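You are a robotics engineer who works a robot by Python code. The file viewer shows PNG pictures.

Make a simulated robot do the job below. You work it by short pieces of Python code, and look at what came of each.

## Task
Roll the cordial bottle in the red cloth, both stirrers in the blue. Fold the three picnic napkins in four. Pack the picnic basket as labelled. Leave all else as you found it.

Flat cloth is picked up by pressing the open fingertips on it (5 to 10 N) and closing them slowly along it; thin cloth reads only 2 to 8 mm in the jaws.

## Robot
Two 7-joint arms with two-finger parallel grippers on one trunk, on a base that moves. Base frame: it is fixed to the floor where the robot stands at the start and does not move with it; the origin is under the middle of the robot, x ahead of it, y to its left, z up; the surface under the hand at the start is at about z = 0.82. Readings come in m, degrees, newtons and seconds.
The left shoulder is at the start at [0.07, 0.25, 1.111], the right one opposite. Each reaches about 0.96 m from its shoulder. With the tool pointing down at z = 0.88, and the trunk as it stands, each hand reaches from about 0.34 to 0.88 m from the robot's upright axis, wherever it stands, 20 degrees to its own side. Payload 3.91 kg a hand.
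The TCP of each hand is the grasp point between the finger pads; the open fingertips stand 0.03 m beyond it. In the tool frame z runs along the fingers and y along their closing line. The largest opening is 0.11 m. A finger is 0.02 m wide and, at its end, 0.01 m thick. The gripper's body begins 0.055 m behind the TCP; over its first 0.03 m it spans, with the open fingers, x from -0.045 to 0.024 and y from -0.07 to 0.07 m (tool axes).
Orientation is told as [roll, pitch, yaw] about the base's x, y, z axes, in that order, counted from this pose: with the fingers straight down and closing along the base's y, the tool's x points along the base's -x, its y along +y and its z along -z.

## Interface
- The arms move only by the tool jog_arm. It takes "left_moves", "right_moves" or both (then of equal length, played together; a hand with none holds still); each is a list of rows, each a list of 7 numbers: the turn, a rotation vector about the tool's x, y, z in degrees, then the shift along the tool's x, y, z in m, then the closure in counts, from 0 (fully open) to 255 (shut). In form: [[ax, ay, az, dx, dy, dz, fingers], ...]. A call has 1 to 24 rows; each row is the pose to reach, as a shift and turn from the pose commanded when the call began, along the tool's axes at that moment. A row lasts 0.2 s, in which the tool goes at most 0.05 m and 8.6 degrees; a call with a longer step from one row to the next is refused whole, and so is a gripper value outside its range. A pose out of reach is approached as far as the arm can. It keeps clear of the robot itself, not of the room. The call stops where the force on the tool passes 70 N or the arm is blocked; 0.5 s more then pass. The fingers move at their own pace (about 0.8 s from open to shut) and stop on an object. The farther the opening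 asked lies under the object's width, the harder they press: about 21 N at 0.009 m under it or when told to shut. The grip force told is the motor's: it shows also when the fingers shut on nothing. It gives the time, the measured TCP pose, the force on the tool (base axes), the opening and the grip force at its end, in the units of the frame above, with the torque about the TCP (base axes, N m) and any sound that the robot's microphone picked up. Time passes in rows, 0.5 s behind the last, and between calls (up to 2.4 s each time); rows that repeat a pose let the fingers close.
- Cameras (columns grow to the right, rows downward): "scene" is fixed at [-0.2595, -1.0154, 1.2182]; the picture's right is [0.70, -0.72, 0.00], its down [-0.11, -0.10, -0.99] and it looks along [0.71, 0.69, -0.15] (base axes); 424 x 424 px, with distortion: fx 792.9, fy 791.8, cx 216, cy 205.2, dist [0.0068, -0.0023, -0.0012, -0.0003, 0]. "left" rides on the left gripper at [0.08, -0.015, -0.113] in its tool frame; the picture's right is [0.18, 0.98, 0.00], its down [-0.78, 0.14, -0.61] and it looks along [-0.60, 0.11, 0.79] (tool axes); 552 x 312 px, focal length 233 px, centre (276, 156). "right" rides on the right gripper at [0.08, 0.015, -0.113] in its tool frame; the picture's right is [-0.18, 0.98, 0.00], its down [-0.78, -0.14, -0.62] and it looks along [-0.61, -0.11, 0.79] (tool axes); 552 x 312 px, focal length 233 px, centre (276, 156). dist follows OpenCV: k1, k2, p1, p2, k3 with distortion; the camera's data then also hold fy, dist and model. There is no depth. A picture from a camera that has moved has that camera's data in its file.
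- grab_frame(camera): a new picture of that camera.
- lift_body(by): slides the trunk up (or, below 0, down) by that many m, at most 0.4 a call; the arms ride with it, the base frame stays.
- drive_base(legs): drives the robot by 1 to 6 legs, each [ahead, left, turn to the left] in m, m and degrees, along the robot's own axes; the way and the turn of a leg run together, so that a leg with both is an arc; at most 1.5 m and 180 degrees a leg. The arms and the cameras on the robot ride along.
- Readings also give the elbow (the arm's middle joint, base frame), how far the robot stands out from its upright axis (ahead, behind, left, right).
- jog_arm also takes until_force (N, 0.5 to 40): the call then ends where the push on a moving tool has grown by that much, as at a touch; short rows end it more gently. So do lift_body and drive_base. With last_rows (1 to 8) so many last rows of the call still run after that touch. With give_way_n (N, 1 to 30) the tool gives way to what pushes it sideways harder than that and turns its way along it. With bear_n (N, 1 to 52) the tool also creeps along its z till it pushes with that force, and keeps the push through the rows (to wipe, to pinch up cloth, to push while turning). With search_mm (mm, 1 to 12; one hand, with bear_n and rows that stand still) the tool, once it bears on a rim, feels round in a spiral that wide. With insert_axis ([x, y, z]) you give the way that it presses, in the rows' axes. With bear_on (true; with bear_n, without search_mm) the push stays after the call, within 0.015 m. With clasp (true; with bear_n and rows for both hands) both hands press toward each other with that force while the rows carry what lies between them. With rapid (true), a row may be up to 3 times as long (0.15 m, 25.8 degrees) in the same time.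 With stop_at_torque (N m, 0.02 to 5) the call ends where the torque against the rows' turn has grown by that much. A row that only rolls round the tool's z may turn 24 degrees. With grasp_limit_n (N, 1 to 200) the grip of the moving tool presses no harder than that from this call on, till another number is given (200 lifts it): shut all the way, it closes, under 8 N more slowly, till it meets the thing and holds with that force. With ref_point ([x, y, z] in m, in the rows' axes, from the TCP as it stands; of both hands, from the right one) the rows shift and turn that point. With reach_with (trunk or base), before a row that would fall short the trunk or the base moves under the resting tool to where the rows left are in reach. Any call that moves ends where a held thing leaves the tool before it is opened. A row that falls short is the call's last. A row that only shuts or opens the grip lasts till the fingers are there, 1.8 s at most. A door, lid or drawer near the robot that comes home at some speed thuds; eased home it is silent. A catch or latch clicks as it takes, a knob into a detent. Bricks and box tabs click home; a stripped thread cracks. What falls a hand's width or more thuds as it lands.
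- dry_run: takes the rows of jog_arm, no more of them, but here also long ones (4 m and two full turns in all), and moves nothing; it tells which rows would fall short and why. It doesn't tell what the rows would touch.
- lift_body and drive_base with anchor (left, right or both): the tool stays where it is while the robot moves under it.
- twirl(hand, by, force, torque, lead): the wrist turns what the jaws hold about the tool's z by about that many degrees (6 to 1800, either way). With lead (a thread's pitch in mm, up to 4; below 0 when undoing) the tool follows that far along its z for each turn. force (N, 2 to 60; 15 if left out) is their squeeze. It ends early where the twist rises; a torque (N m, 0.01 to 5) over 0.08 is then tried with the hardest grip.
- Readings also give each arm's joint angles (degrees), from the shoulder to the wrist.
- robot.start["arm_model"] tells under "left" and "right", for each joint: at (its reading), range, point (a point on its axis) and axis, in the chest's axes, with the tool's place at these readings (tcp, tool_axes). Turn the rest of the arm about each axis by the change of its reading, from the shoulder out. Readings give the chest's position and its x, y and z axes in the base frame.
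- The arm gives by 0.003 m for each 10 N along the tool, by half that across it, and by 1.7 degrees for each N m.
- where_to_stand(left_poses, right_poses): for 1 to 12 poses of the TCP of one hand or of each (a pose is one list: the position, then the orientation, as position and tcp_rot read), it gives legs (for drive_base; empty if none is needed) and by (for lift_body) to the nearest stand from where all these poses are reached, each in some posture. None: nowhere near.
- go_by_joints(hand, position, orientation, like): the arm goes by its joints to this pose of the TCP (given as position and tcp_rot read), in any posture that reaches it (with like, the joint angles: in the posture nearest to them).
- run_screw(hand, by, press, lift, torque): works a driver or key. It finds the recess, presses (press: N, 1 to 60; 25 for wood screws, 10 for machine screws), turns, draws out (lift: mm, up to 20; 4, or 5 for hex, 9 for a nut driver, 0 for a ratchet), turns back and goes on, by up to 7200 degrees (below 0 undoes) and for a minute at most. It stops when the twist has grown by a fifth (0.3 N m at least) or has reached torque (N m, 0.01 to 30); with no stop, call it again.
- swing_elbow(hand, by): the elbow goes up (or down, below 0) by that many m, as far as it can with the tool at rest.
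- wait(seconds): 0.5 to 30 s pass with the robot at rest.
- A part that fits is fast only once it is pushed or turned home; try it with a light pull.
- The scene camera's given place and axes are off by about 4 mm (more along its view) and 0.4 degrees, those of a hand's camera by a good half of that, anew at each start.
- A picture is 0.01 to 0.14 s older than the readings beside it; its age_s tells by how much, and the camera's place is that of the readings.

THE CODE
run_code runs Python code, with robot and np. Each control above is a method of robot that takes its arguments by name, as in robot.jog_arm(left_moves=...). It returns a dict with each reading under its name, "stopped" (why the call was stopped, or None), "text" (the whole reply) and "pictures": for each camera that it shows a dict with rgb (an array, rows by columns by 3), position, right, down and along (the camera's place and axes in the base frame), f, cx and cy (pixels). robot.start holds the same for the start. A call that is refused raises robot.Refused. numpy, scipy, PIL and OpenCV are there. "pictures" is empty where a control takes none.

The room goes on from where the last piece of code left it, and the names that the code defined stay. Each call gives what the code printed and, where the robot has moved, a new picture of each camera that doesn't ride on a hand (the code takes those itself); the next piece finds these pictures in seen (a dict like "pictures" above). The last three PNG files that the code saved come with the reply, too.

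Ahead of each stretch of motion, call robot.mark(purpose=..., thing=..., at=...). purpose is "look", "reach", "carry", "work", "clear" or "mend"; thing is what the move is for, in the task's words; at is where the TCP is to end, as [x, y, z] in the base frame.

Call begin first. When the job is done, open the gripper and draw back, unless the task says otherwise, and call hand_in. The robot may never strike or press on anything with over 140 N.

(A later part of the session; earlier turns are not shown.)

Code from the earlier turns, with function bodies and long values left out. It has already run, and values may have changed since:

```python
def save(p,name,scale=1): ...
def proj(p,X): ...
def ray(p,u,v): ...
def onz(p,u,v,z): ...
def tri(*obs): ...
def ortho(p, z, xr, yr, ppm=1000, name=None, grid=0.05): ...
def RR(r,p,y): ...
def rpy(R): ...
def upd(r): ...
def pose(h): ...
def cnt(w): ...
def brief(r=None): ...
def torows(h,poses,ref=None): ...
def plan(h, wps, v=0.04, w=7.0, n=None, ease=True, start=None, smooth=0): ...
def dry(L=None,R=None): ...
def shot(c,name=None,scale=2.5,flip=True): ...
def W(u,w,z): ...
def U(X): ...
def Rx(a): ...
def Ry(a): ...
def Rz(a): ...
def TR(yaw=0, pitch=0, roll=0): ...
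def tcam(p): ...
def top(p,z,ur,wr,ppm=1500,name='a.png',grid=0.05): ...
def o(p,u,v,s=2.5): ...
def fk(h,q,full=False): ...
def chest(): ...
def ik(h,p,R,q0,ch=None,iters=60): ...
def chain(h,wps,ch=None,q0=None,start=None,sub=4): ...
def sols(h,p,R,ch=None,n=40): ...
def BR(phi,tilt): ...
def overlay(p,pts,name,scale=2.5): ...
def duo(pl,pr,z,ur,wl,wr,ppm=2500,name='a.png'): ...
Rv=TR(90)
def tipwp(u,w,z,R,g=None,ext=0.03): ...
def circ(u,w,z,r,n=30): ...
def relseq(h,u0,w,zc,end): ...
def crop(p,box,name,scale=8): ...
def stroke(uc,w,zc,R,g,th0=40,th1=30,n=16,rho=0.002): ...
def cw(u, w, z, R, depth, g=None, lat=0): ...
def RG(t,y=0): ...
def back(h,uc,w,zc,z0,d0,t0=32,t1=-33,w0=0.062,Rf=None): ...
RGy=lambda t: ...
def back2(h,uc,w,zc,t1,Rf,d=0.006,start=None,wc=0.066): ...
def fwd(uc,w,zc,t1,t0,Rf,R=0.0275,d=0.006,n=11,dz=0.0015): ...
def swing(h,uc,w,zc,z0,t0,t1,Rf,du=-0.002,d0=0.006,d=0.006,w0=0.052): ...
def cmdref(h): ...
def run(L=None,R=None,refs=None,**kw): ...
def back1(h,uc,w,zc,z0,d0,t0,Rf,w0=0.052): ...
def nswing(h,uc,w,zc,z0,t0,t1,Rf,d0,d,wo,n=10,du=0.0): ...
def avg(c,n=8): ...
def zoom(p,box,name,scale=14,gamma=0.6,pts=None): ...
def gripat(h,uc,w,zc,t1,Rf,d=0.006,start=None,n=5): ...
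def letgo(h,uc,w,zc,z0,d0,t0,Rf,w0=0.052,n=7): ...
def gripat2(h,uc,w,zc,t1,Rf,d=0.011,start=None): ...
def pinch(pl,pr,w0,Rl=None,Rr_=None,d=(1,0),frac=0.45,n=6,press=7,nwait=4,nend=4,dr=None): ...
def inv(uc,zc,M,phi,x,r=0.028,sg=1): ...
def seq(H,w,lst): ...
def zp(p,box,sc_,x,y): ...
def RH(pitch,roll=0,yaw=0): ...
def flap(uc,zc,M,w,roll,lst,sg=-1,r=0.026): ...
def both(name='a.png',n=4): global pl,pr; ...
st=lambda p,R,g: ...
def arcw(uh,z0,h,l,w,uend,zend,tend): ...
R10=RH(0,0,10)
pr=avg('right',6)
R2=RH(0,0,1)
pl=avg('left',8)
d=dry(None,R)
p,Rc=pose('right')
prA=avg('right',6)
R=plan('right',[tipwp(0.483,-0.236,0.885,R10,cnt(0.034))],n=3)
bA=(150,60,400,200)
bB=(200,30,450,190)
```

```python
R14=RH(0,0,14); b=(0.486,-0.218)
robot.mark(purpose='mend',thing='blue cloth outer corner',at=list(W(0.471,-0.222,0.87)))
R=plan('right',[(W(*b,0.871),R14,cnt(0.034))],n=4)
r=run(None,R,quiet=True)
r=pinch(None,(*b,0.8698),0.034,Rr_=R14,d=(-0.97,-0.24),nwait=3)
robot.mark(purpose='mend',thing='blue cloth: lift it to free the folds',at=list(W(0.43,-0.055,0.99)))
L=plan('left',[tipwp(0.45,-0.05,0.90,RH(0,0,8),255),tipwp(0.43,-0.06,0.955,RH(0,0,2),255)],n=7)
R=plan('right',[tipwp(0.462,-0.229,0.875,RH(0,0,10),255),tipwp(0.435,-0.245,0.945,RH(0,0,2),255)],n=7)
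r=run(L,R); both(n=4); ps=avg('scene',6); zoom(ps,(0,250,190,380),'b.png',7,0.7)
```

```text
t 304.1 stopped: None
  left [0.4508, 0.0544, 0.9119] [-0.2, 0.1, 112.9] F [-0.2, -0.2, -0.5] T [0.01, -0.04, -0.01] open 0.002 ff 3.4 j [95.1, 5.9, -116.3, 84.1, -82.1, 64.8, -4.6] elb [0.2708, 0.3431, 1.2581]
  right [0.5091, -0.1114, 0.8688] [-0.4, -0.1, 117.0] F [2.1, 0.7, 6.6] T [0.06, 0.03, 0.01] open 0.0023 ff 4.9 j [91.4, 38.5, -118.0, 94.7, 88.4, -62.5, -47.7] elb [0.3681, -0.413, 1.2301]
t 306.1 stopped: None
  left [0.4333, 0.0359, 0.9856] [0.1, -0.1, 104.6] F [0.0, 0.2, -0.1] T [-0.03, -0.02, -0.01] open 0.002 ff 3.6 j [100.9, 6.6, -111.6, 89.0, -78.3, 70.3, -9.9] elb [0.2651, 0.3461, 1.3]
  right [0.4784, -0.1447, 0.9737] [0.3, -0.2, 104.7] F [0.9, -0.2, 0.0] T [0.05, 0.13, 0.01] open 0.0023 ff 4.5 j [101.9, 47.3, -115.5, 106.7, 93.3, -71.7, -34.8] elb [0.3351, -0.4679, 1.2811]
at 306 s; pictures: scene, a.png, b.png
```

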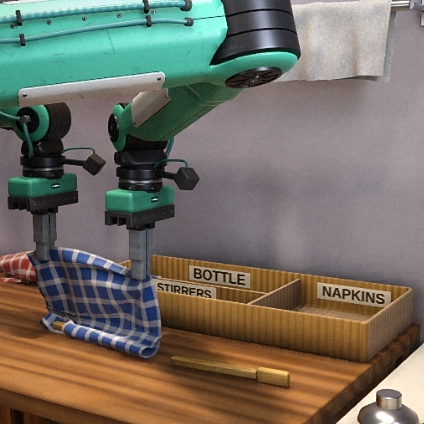

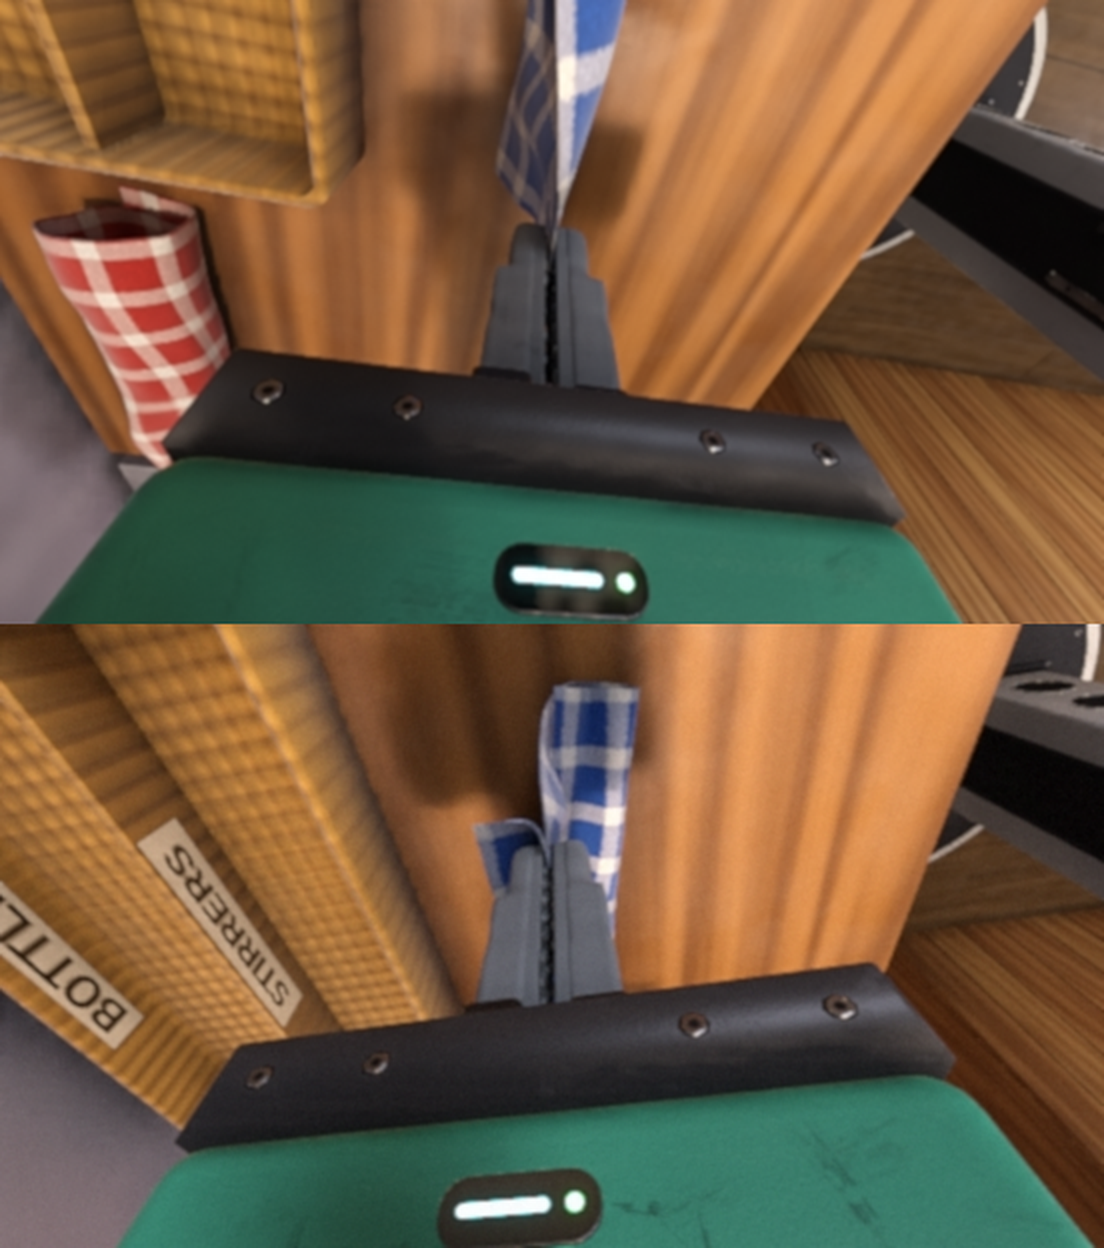

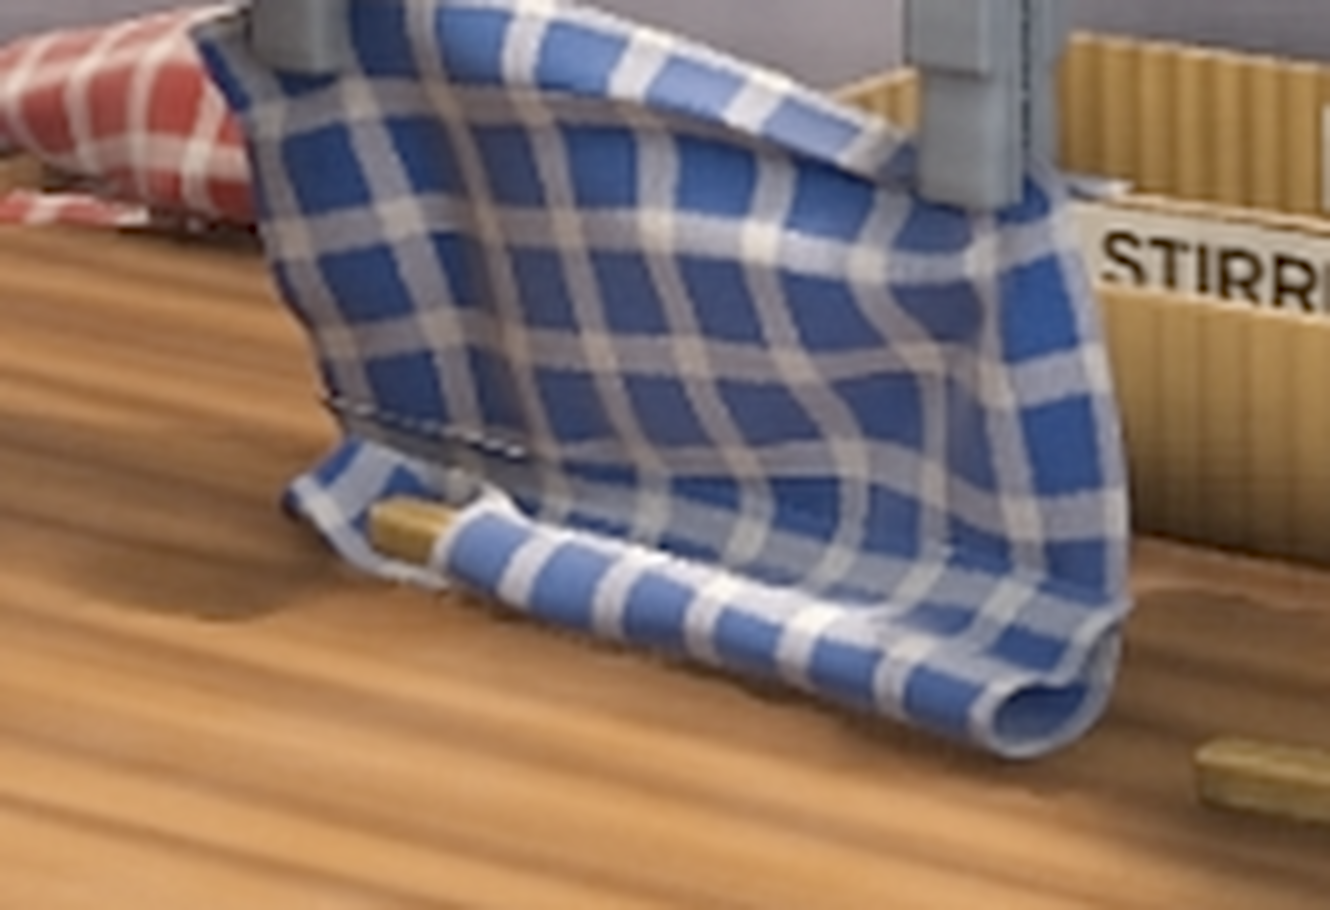

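```python
robot.mark(purpose='mend',thing='blue cloth: lift it to free the folds',at=list(W(0.42,-0.06,1.045)))
L=plan('left',[tipwp(0.415,-0.06,1.005,RH(0,0,0),255)],n=6)
R=plan('right',[tipwp(0.415,-0.247,1.005,RH(0,0,0),255)],n=6)
r=run(L,R); ps=avg('scene',6); zoom(ps,(0,220,190,380),'b.png',7,0.7); both()
```

```text
t 307.9 stopped: None
  left [0.4182, 0.0322, 1.0345] [0.1, -0.3, 102.6] F [-0.1, -0.2, -0.3] T [0.02, -0.01, 0.0] open 0.002 ff 3.3 j [105.4, 7.6, -109.2, 92.3, -74.9, 73.1, -10.4] elb [0.2561, 0.351, 1.3309]
  right [0.4592, -0.1495, 1.0356] [0.1, -0.1, 102.7] F [0.6, -0.3, 0.1] T [0.06, 0.09, 0.0] open 0.0023 ff 4.6 j [108.2, 49.9, -113.6, 111.4, 97.5, -77.0, -31.5] elb [0.3189, -0.4851, 1.309]
at 308 s; pictures: scene, b.png, a.png
```

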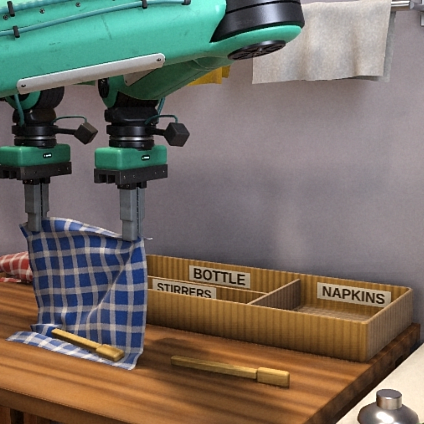

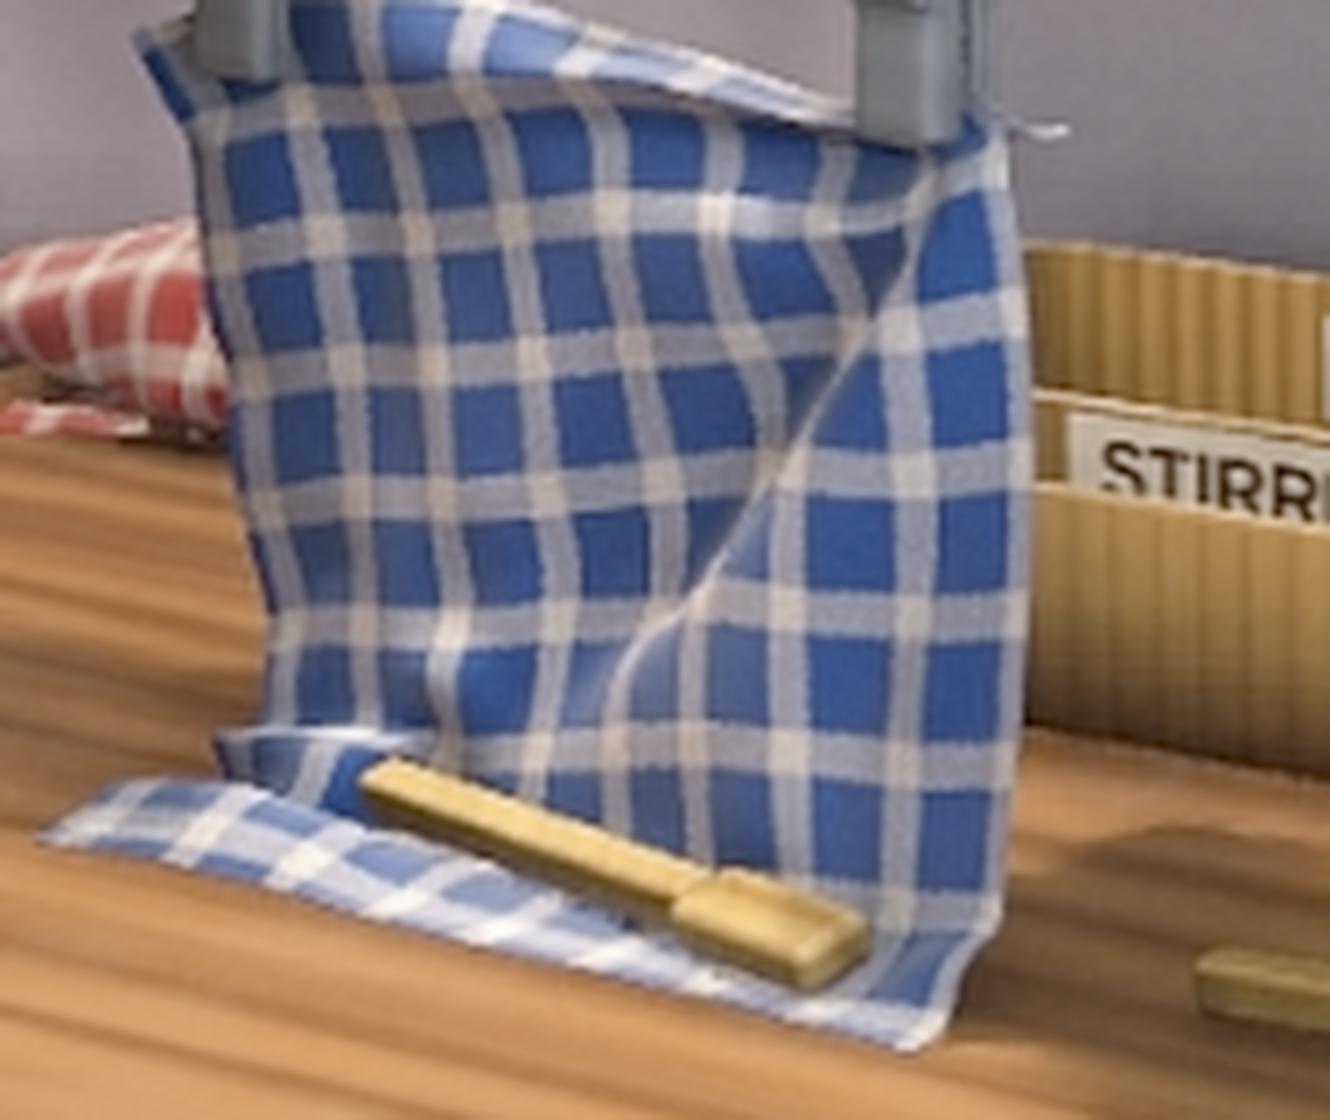

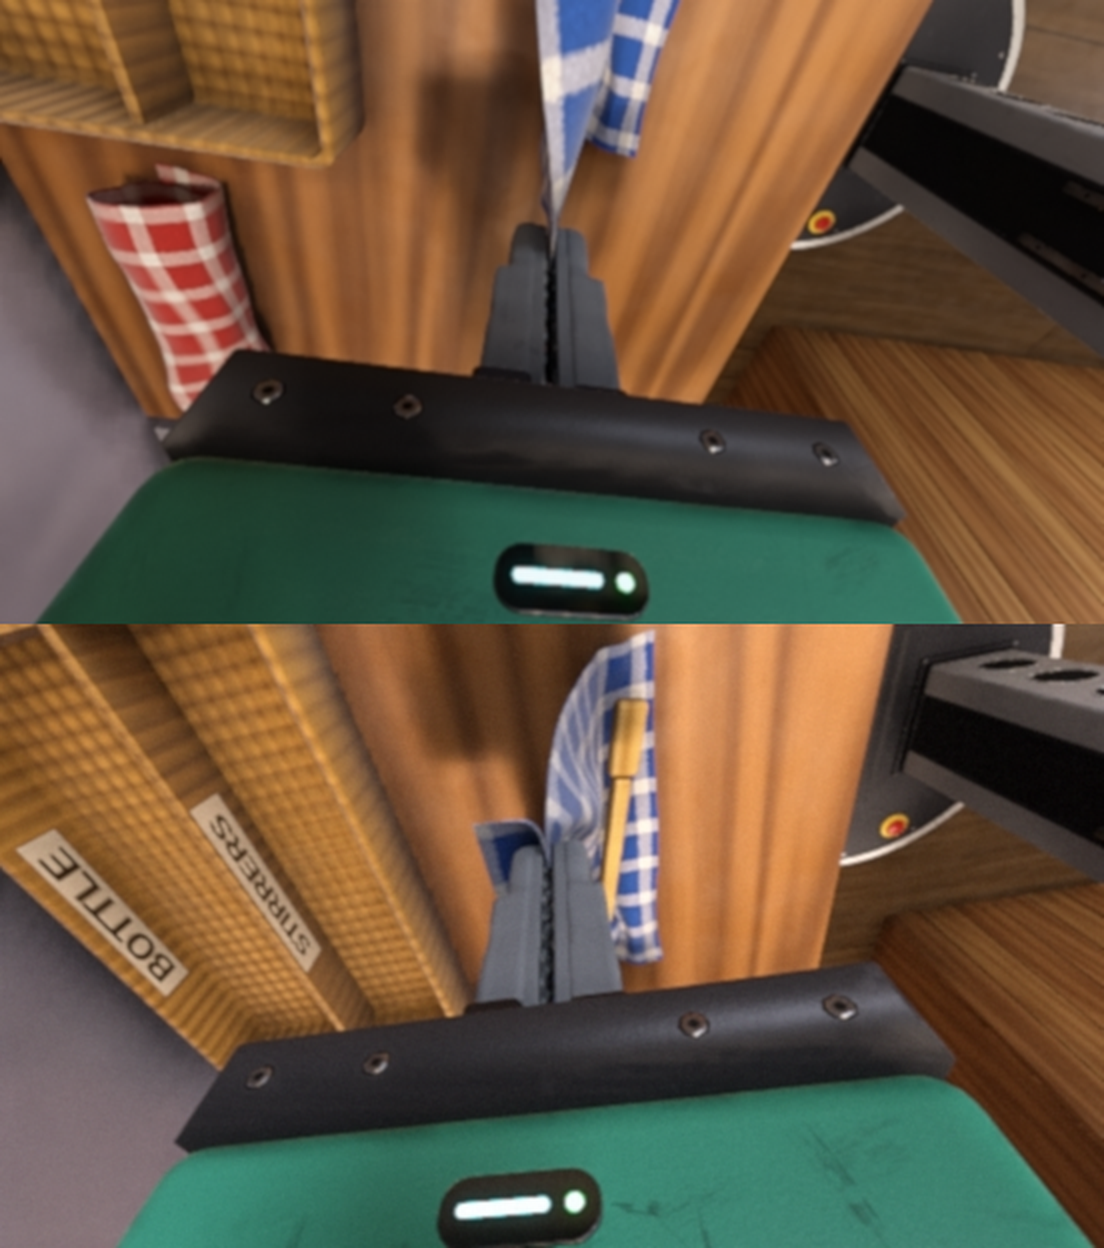

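```python
robot.mark(purpose='mend',thing='blue cloth: lay it out afresh',at=list(W(0.31,0.235,1.135)))
L=plan('left',[tipwp(0.44,-0.06,1.05,Rv,255),tipwp(0.46,-0.06,1.105,Rv,255)],n=8)
R=plan('right',[tipwp(0.44,-0.247,1.03,Rv,255),tipwp(0.46,-0.247,1.075,Rv,255)],n=8)
d=dry(L,R)
r=run(L,R); ps=avg('scene',6); zoom(ps,(0,160,220,400),'b.png',5,0.7); both()
```

```text
every row is in reach
t 310.0 stopped: None
  left [0.461, 0.0427, 1.1357] [-0.1, 0.0, 102.6] F [-0.1, -0.7, -0.4] T [0.04, -0.02, 0.0] open 0.002 ff 4.0 j [110.6, 7.4, -103.4, 82.5, -68.5, 82.6, -19.0] elb [0.2459, 0.3471, 1.3679]
  right [0.5029, -0.1391, 1.1053] [-0.1, 0.2, 102.6] F [0.3, 0.0, 0.2] T [0.08, 0.06, 0.0] open 0.0023 ff 4.6 j [112.4, 46.2, -110.2, 102.1, 103.9, -83.5, -37.3] elb [0.325, -0.4638, 1.336]
at 311 s; pictures: scene, b.png, a.png
```

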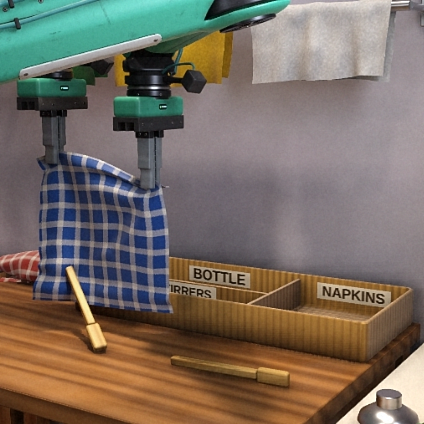

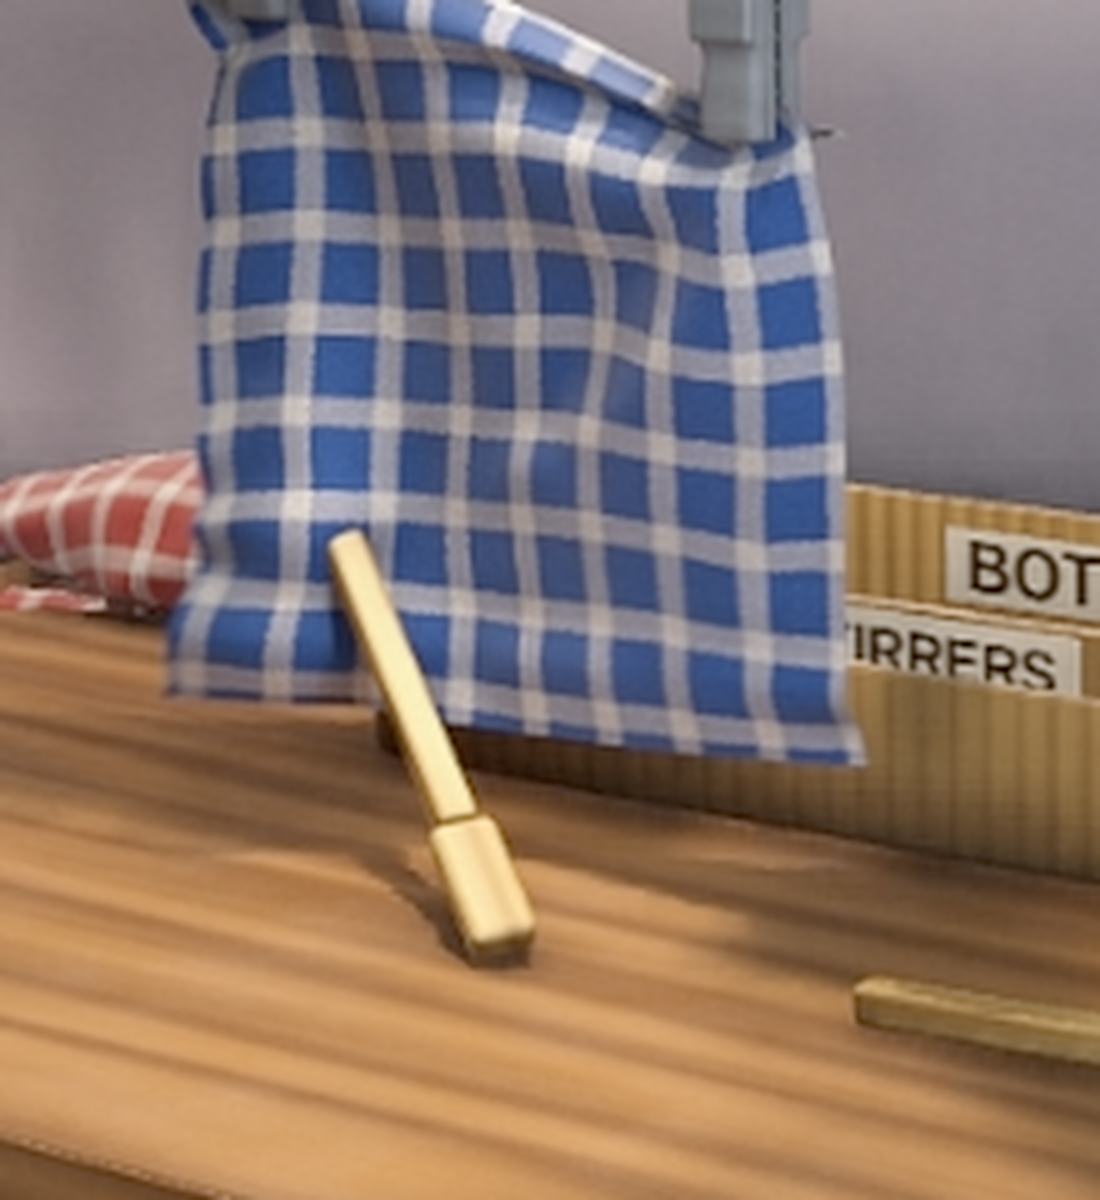

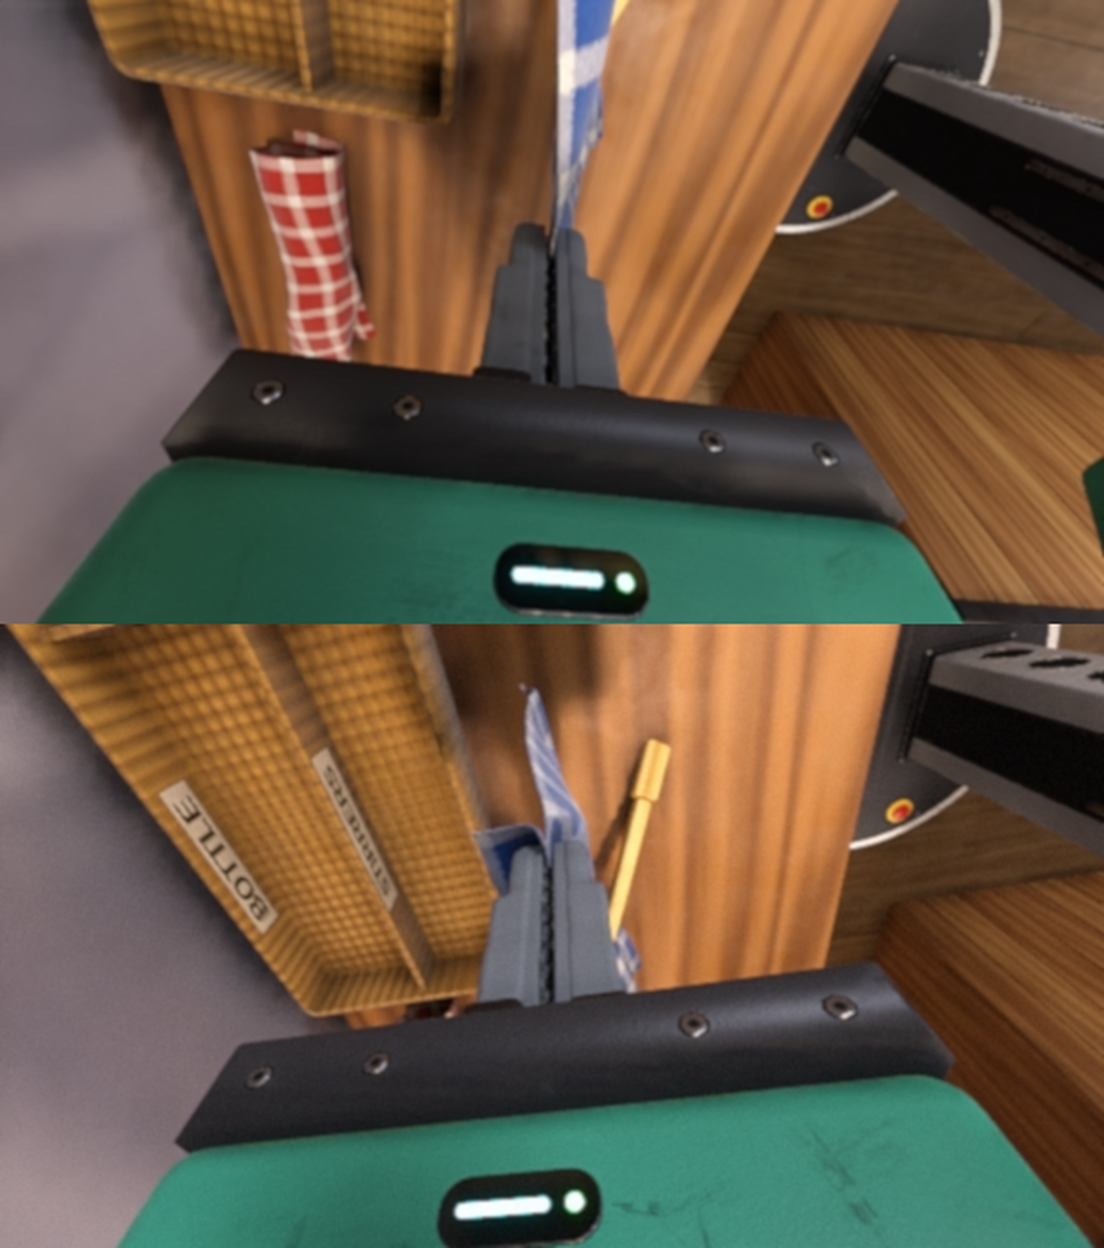

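```python
pts=[(0.38,0.0,1.092),(0.315,0.07,1.092),(0.305,0.15,1.092),(0.335,0.232,1.092)]
wl=[tipwp(u,w,z,Rv,255) for u,w,z in pts]; wr=[tipwp(u,w-0.187,z-0.03,Rv,255) for u,w,z in pts]
L=plan('left',wl,v=0.025,smooth=2); R=plan('right',wr,n=len(L),v=0.025,smooth=2)
print(len(L)); d=dry(L,R)
if 'every row' in d['text']:
    robot.mark(purpose='mend',thing='blue cloth: lay it out afresh',at=list(wl[-1][0]))
    r=run(L,R); both()
```

```text
17
every row is in reach
t 315.5 stopped: None
  left [0.2749, 0.2995, 1.1205] [-0.1, 0.2, 103.1] F [0.0, -0.3, -0.4] T [-0.01, -0.01, 0.0] open 0.002 ff 3.0 j [118.4, 53.6, -109.6, 124.2, -74.5, 83.8, -22.9] elb [0.0381, 0.584, 1.346]
  right [0.3168, 0.118, 1.091] [-0.1, 0.1, 102.7] F [0.7, 0.0, 0.1] T [0.08, 0.11, 0.0] open 0.0023 ff 4.5 j [110.7, 12.5, -103.7, 107.3, 106.9, -76.0, 0.6] elb [0.376, -0.2389, 1.3671]
at 316 s; pictures: scene, a.png
```

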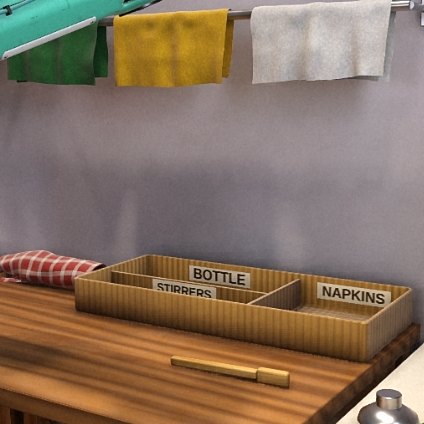

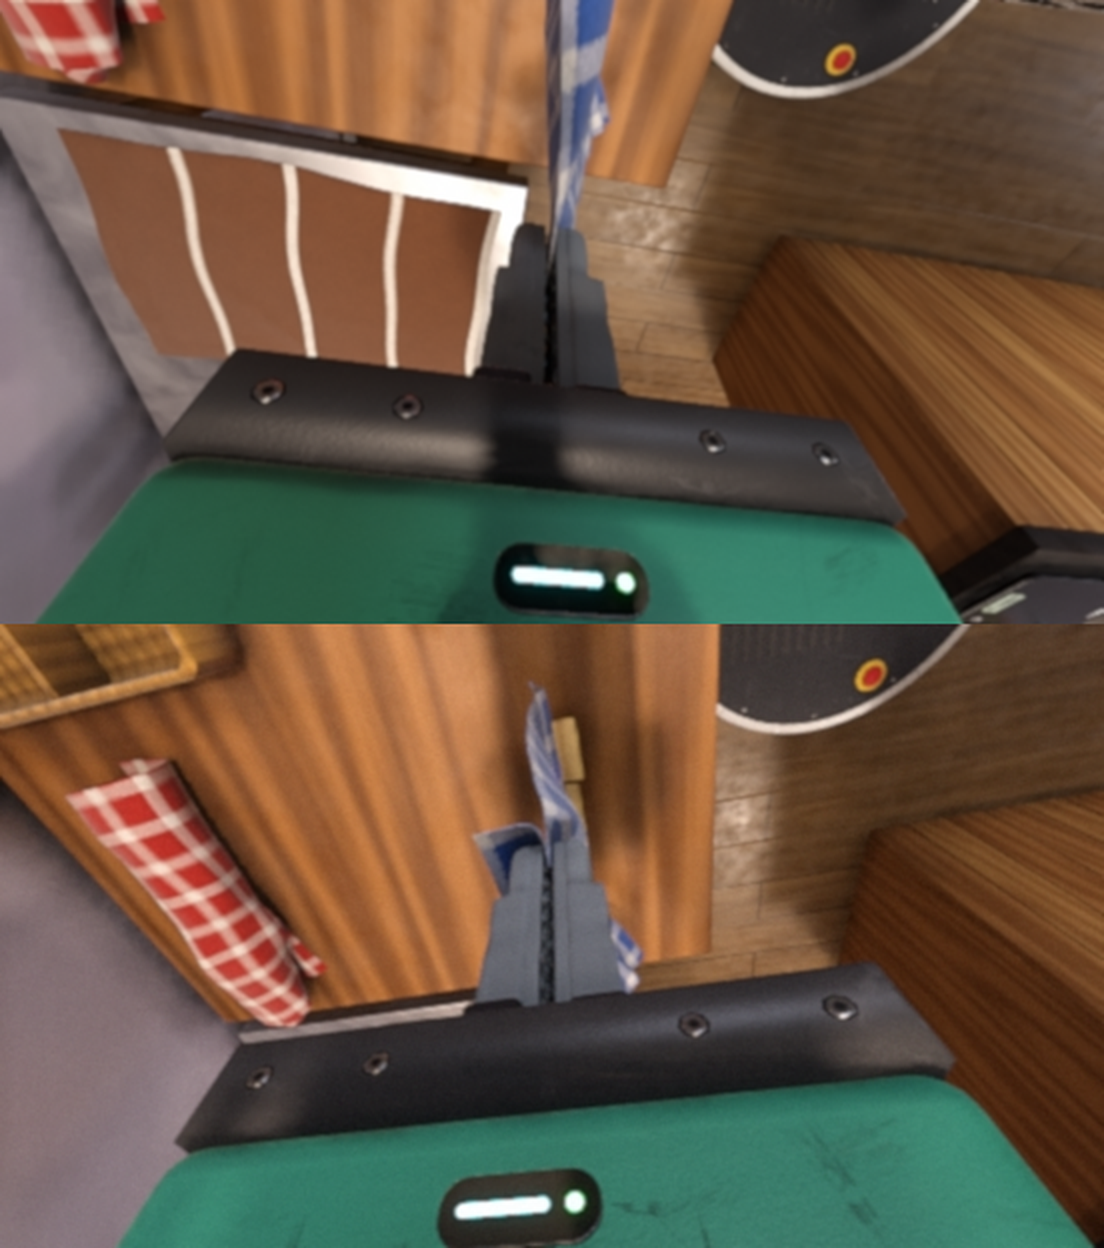

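```python
wl=[tipwp(u,0.232,z,Rv,255) for u,z in[(0.362,1.06),(0.45,0.967),(0.535,0.88),(0.562,0.8445)]]
wr=[tipwp(u,0.045,z,Rv,255) for u,z in[(0.358,1.03),(0.435,0.948),(0.505,0.875),(0.528,0.8412)]]
L=plan('left',wl,v=0.028); R=plan('right',wr,n=len(L),v=0.028)
d=dry(L,R)
if 'every row' in d['text']:
    robot.mark(purpose='mend',thing='blue cloth: lay it out afresh',at=list(wl[-1][0]))
    r=run(L,R); both()
```

```text
every row is in reach
t 319.1 stopped: None
  left [0.4966, 0.3496, 0.8746] [0.1, 0.2, 102.7] F [-0.5, -0.5, 0.5] T [0.0, -0.04, -0.01] open 0.002 ff 3.4 j [89.5, 31.1, -114.9, 74.6, -83.3, 65.4, -48.1] elb [0.1879, 0.496, 1.219]
  right [0.5046, 0.1589, 0.8709] [0.2, -0.1, 102.8] F [0.5, -0.1, 0.7] T [0.09, 0.09, 0.0] open 0.0023 ff 4.2 j [87.6, 2.7, -114.1, 65.2, 98.3, -66.9, -28.6] elb [0.3889, -0.1672, 1.206]
at 319 s; pictures: scene, a.png
```

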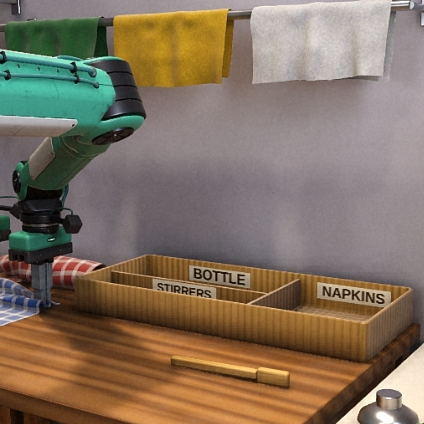

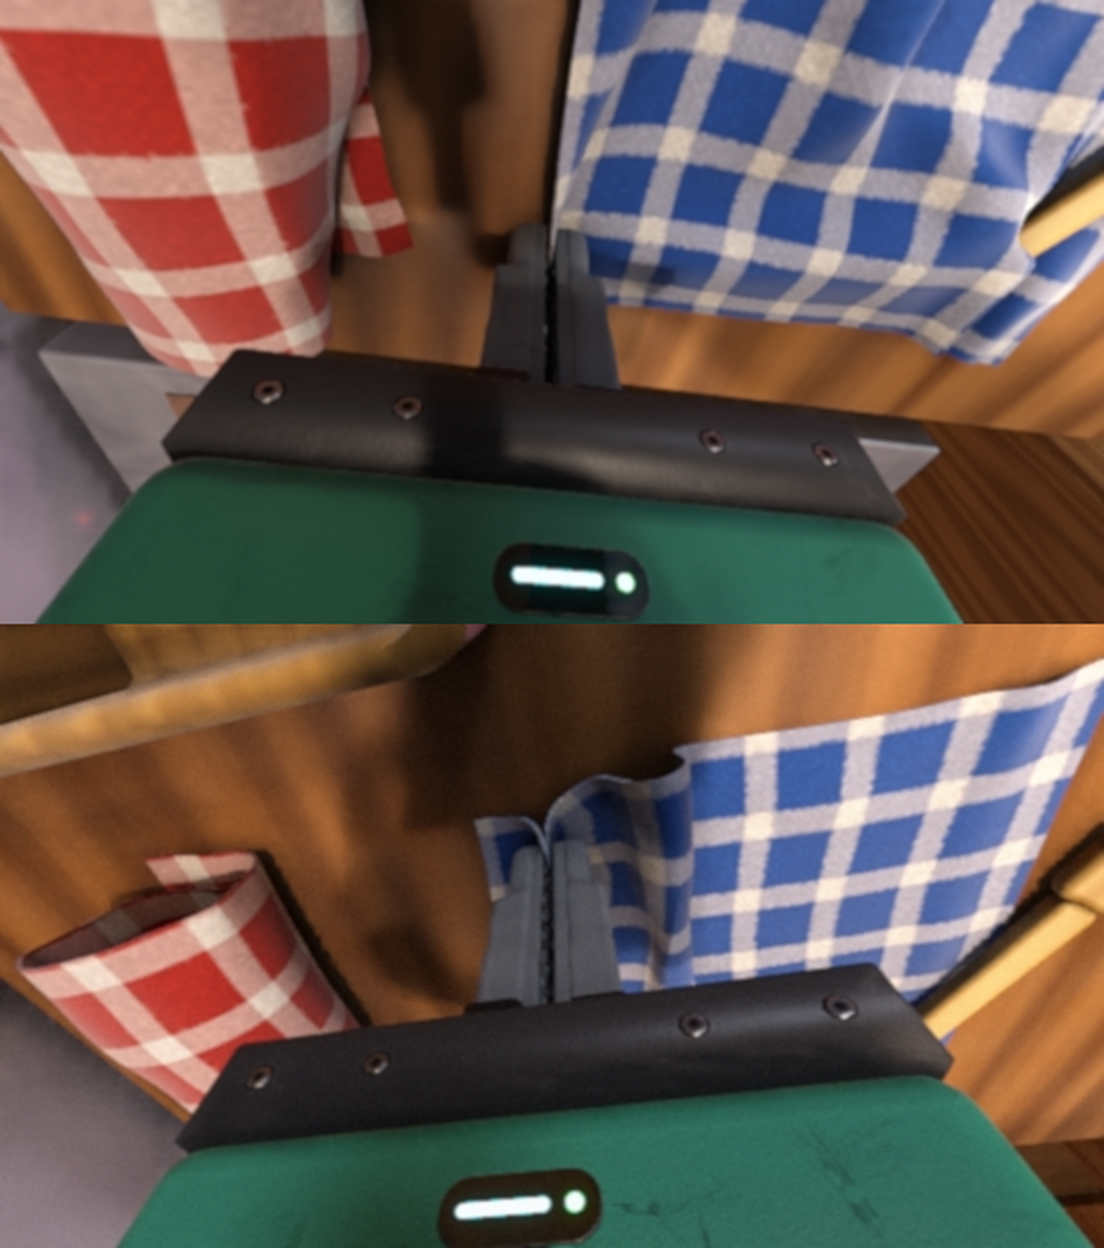

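```python
L=[(W(0.562+0.007*k,0.232,0.874),Rv,cnt(0.016*k)) if k>0 else (W(0.562,0.232,0.874),Rv,255) for k in (0,0,0.3,0.6,1,1,1,1)]
R=[(W(0.528+0.018*k+0.016*j,0.045,0.8703),Rv,cnt(0.038*k) if k>0 else 255) for k,j in ((0,0),(0,0.3),(0.25,0.6),(0.5,0.9),(0.75,1),(1,1),(1,1),(1,1))]
r=run(L,R,bear_n=3,quiet=True)
robot.mark(purpose='mend',thing='stirrer snagged in the blue cloth',at=list(W(0.31,0.05,0.91)))
L=plan('left',[tipwp(0.568,0.232,0.87,Rv,cnt(0.016)),tipwp(0.39,0.245,0.885,Rv,cnt(0.016))],n=10)
R=plan('right',[tipwp(0.56,0.045,0.87,Rv,cnt(0.038)),tipwp(0.315,0.05,0.885,RH(0,0,-18),cnt(0.04))],n=10)
r=run(L,R); both(n=6)
duo(pl,pr,0.848,(0.26,0.60),(0.13,0.30),(-0.01,0.20),2800,'c.png')
```

```text
t 323.5 stopped: None
  left [0.326, 0.3254, 0.9144] [0.0, -0.1, 102.7] F [-0.1, 0.2, 0.2] T [-0.01, -0.01, -0.01] open 0.0158 ff 0.1 j [98.0, 48.0, -120.2, 112.6, -94.8, 65.6, -26.0] elb [0.096, 0.572, 1.2619]
  right [0.2964, 0.1172, 0.9162] [0.1, 0.1, 84.8] F [0.8, -0.4, 0.2] T [0.07, 0.11, -0.01] open 0.0406 ff 0.0 j [96.6, 7.7, -116.0, 107.2, 88.8, -64.2, 26.4] elb [0.394, -0.2021, 1.2699]
at 324 s; pictures: scene, a.png, c.png
```

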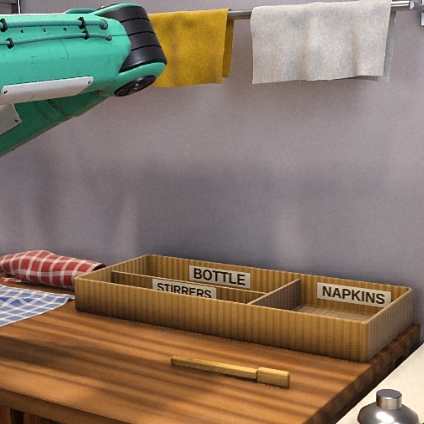

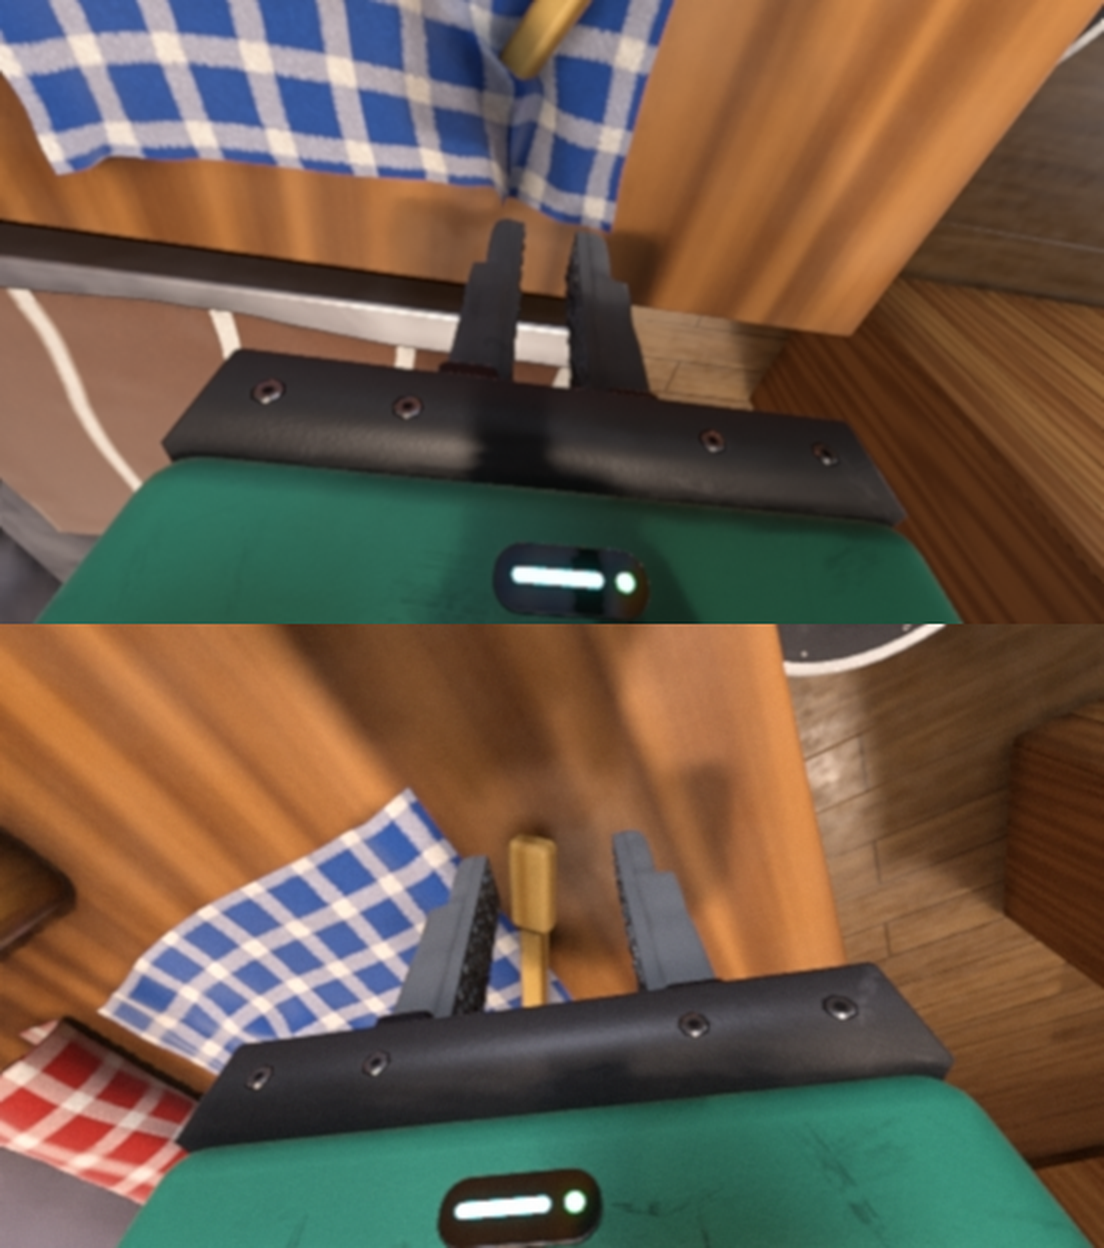

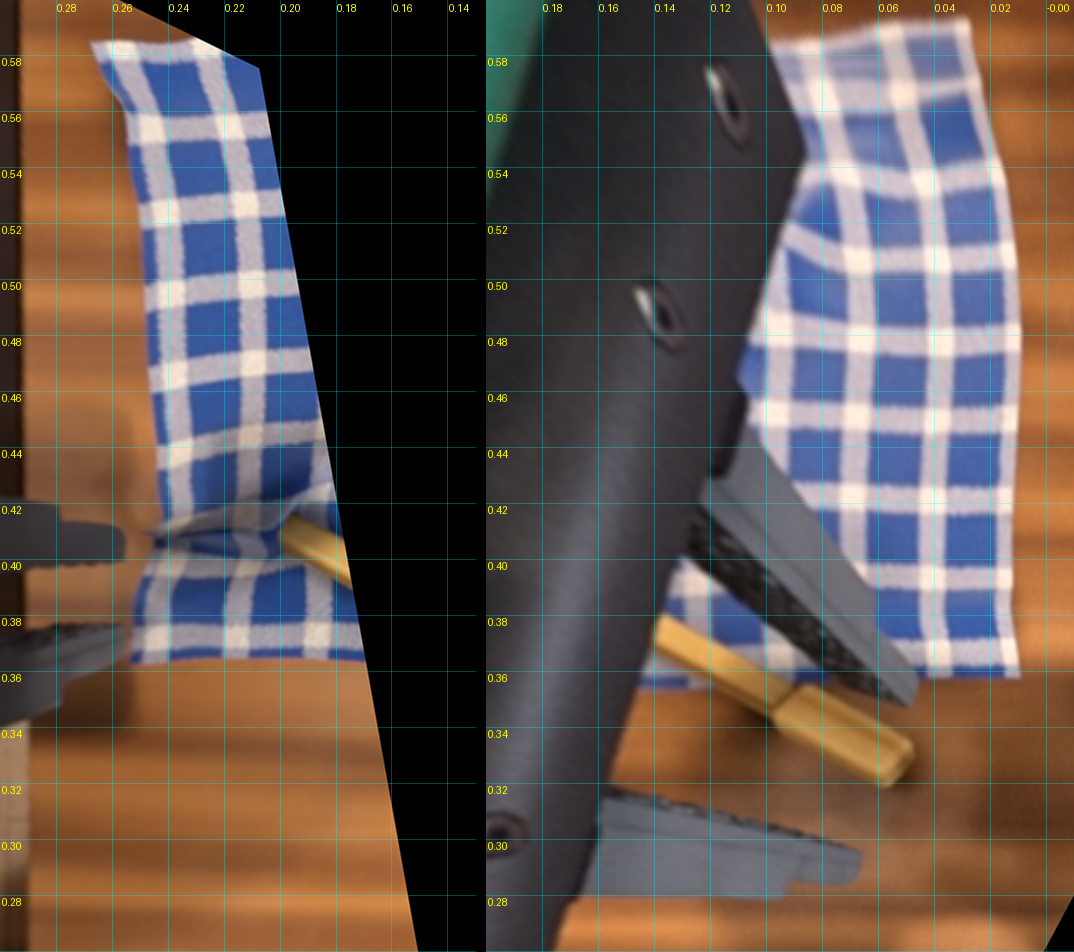

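```python
Rs=RH(0,0,-30.5)
gl=(W(0.407,0.226,0.8755),Rv,cnt(0.016)); gr=tipwp(0.3335,0.0645,0.8435,Rs,cnt(0.031))
robot.mark(purpose='mend',thing='stirrer snagged in the blue cloth',at=list(gr[0]))
L=plan('left',[(W(0.407,0.226,0.90),Rv,cnt(0.016)),gl],n=5); R=plan('right',[tipwp(0.3335,0.0645,0.87,Rs,cnt(0.031)),gr],n=5)
r=run(L,R,quiet=True)
r=run(None,[(gr[0],Rs,255)],grasp_limit_n=12)
r=run([(W(0.407,0.226,0.874),Rv,cnt(0.016))]*4,None,bear_n=9,bear_on=True)
both()
```

```text
t 326.0 stopped: None
  left [0.3478, 0.3097, 0.875] [0.0, -0.1, 102.7] F [-0.4, -0.1, -0.2] T [0.02, -0.06, 0.0] open 0.0158 ff 0.0 j [93.3, 43.2, -119.9, 107.1, -96.4, 62.9, -25.4] elb [0.1247, 0.5529, 1.2381]
  right [0.3122, 0.1363, 0.8734] [0.3, -0.1, 72.0] F [0.7, -0.1, 0.0] T [0.02, 0.1, 0.0] open 0.0218 ff 12.3 j [92.5, 4.9, -117.9, 100.3, 87.3, -62.0, 36.3] elb [0.393, -0.183, 1.239]
t 327.0 stopped: None
  left [0.3476, 0.3097, 0.8729] [-0.2, -0.2, 102.7] F [-1.3, 1.6, 10.2] T [0.11, -0.04, 0.02] open 0.0158 ff 0.2 j [93.0, 43.0, -119.9, 106.9, -97.0, 62.7, -25.1] elb [0.1259, 0.553, 1.2369]
  right [0.3118, 0.1364, 0.8733] [0.3, 0.0, 72.1] F [0.7, -0.1, 0.2] T [0.01, 0.11, 0.01] open 0.0218 ff 12.4 j [92.4, 4.9, -117.9, 100.1, 87.4, -62.1, 36.2] elb [0.393, -0.1832, 1.2381]
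at 327 s; pictures: scene, a.png
```

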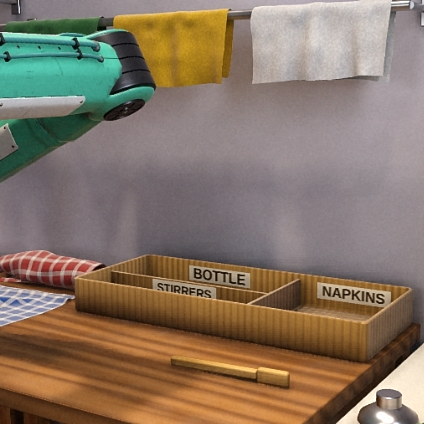

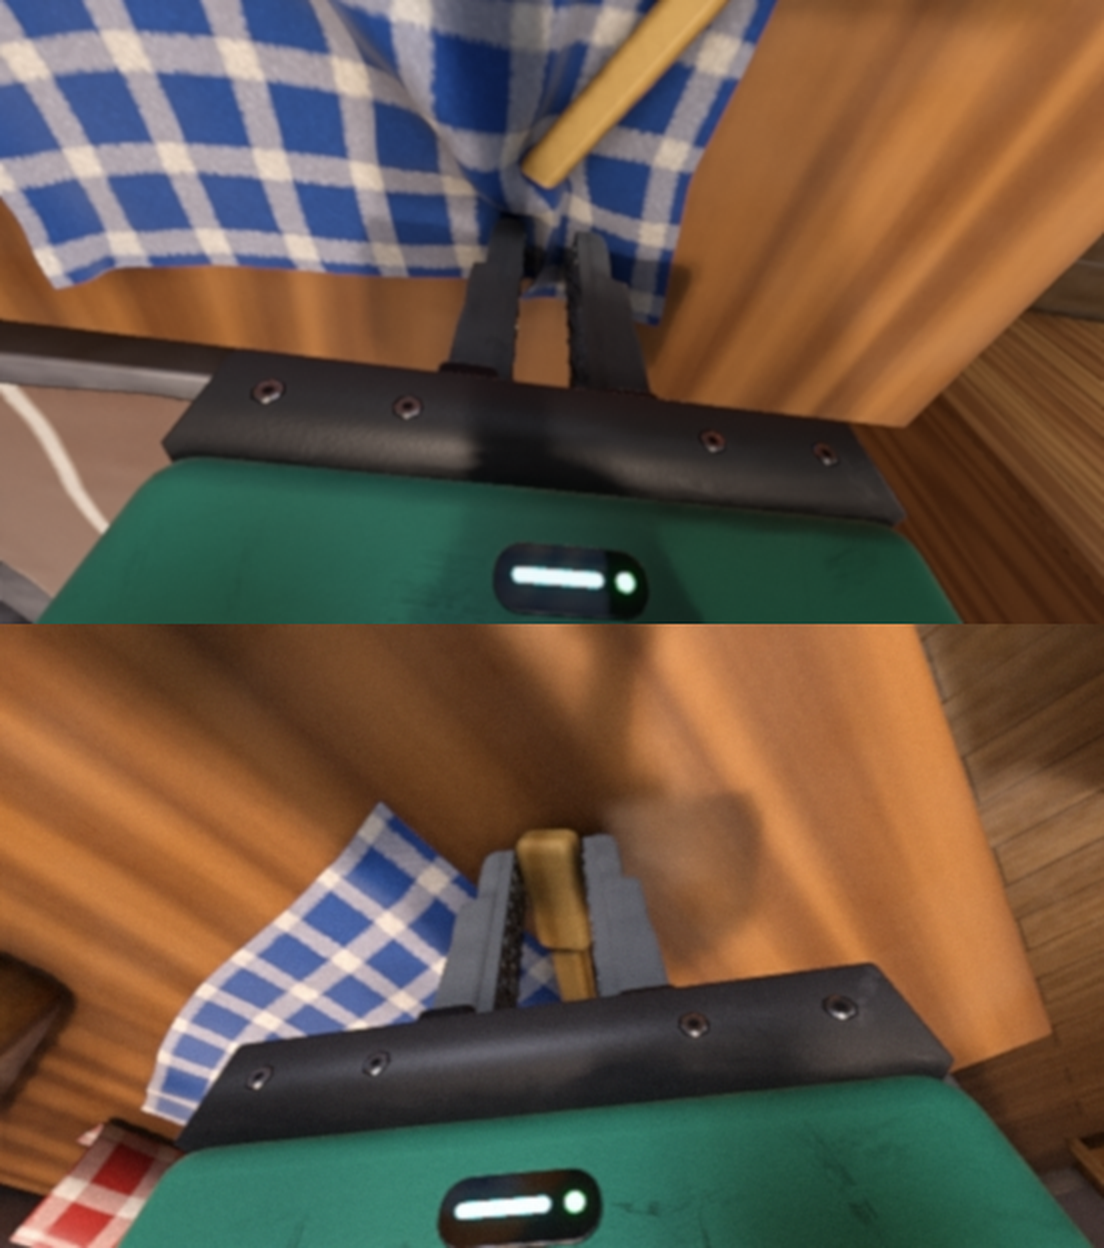

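```python
ax=np.array([-0.5075,-0.8616]); p=np.array([0.3335,0.0645])+0.035*ax
R=plan('right',[tipwp(*p,0.846,Rs,255)],n=7,ease=False)
r=run(None,R,until_force=8); both()
```

```text
t 328.9 stopped: None
  left [0.3477, 0.3095, 0.8729] [-0.2, -0.2, 102.7] F [-0.9, 1.3, 9.8] T [0.12, -0.03, 0.02] open 0.0158 ff 0.0 j [93.0, 43.0, -119.9, 106.9, -97.0, 62.8, -25.1] elb [0.1259, 0.553, 1.2369]
  right [0.3004, 0.1027, 0.8759] [-0.1, -0.2, 72.1] F [0.9, -0.1, 0.0] T [0.02, 0.13, 0.0] open 0.0218 ff 12.3 j [93.4, 8.7, -119.1, 106.7, 84.3, -61.6, 39.5] elb [0.3969, -0.2091, 1.2449]
at 329 s; pictures: scene, a.png
```

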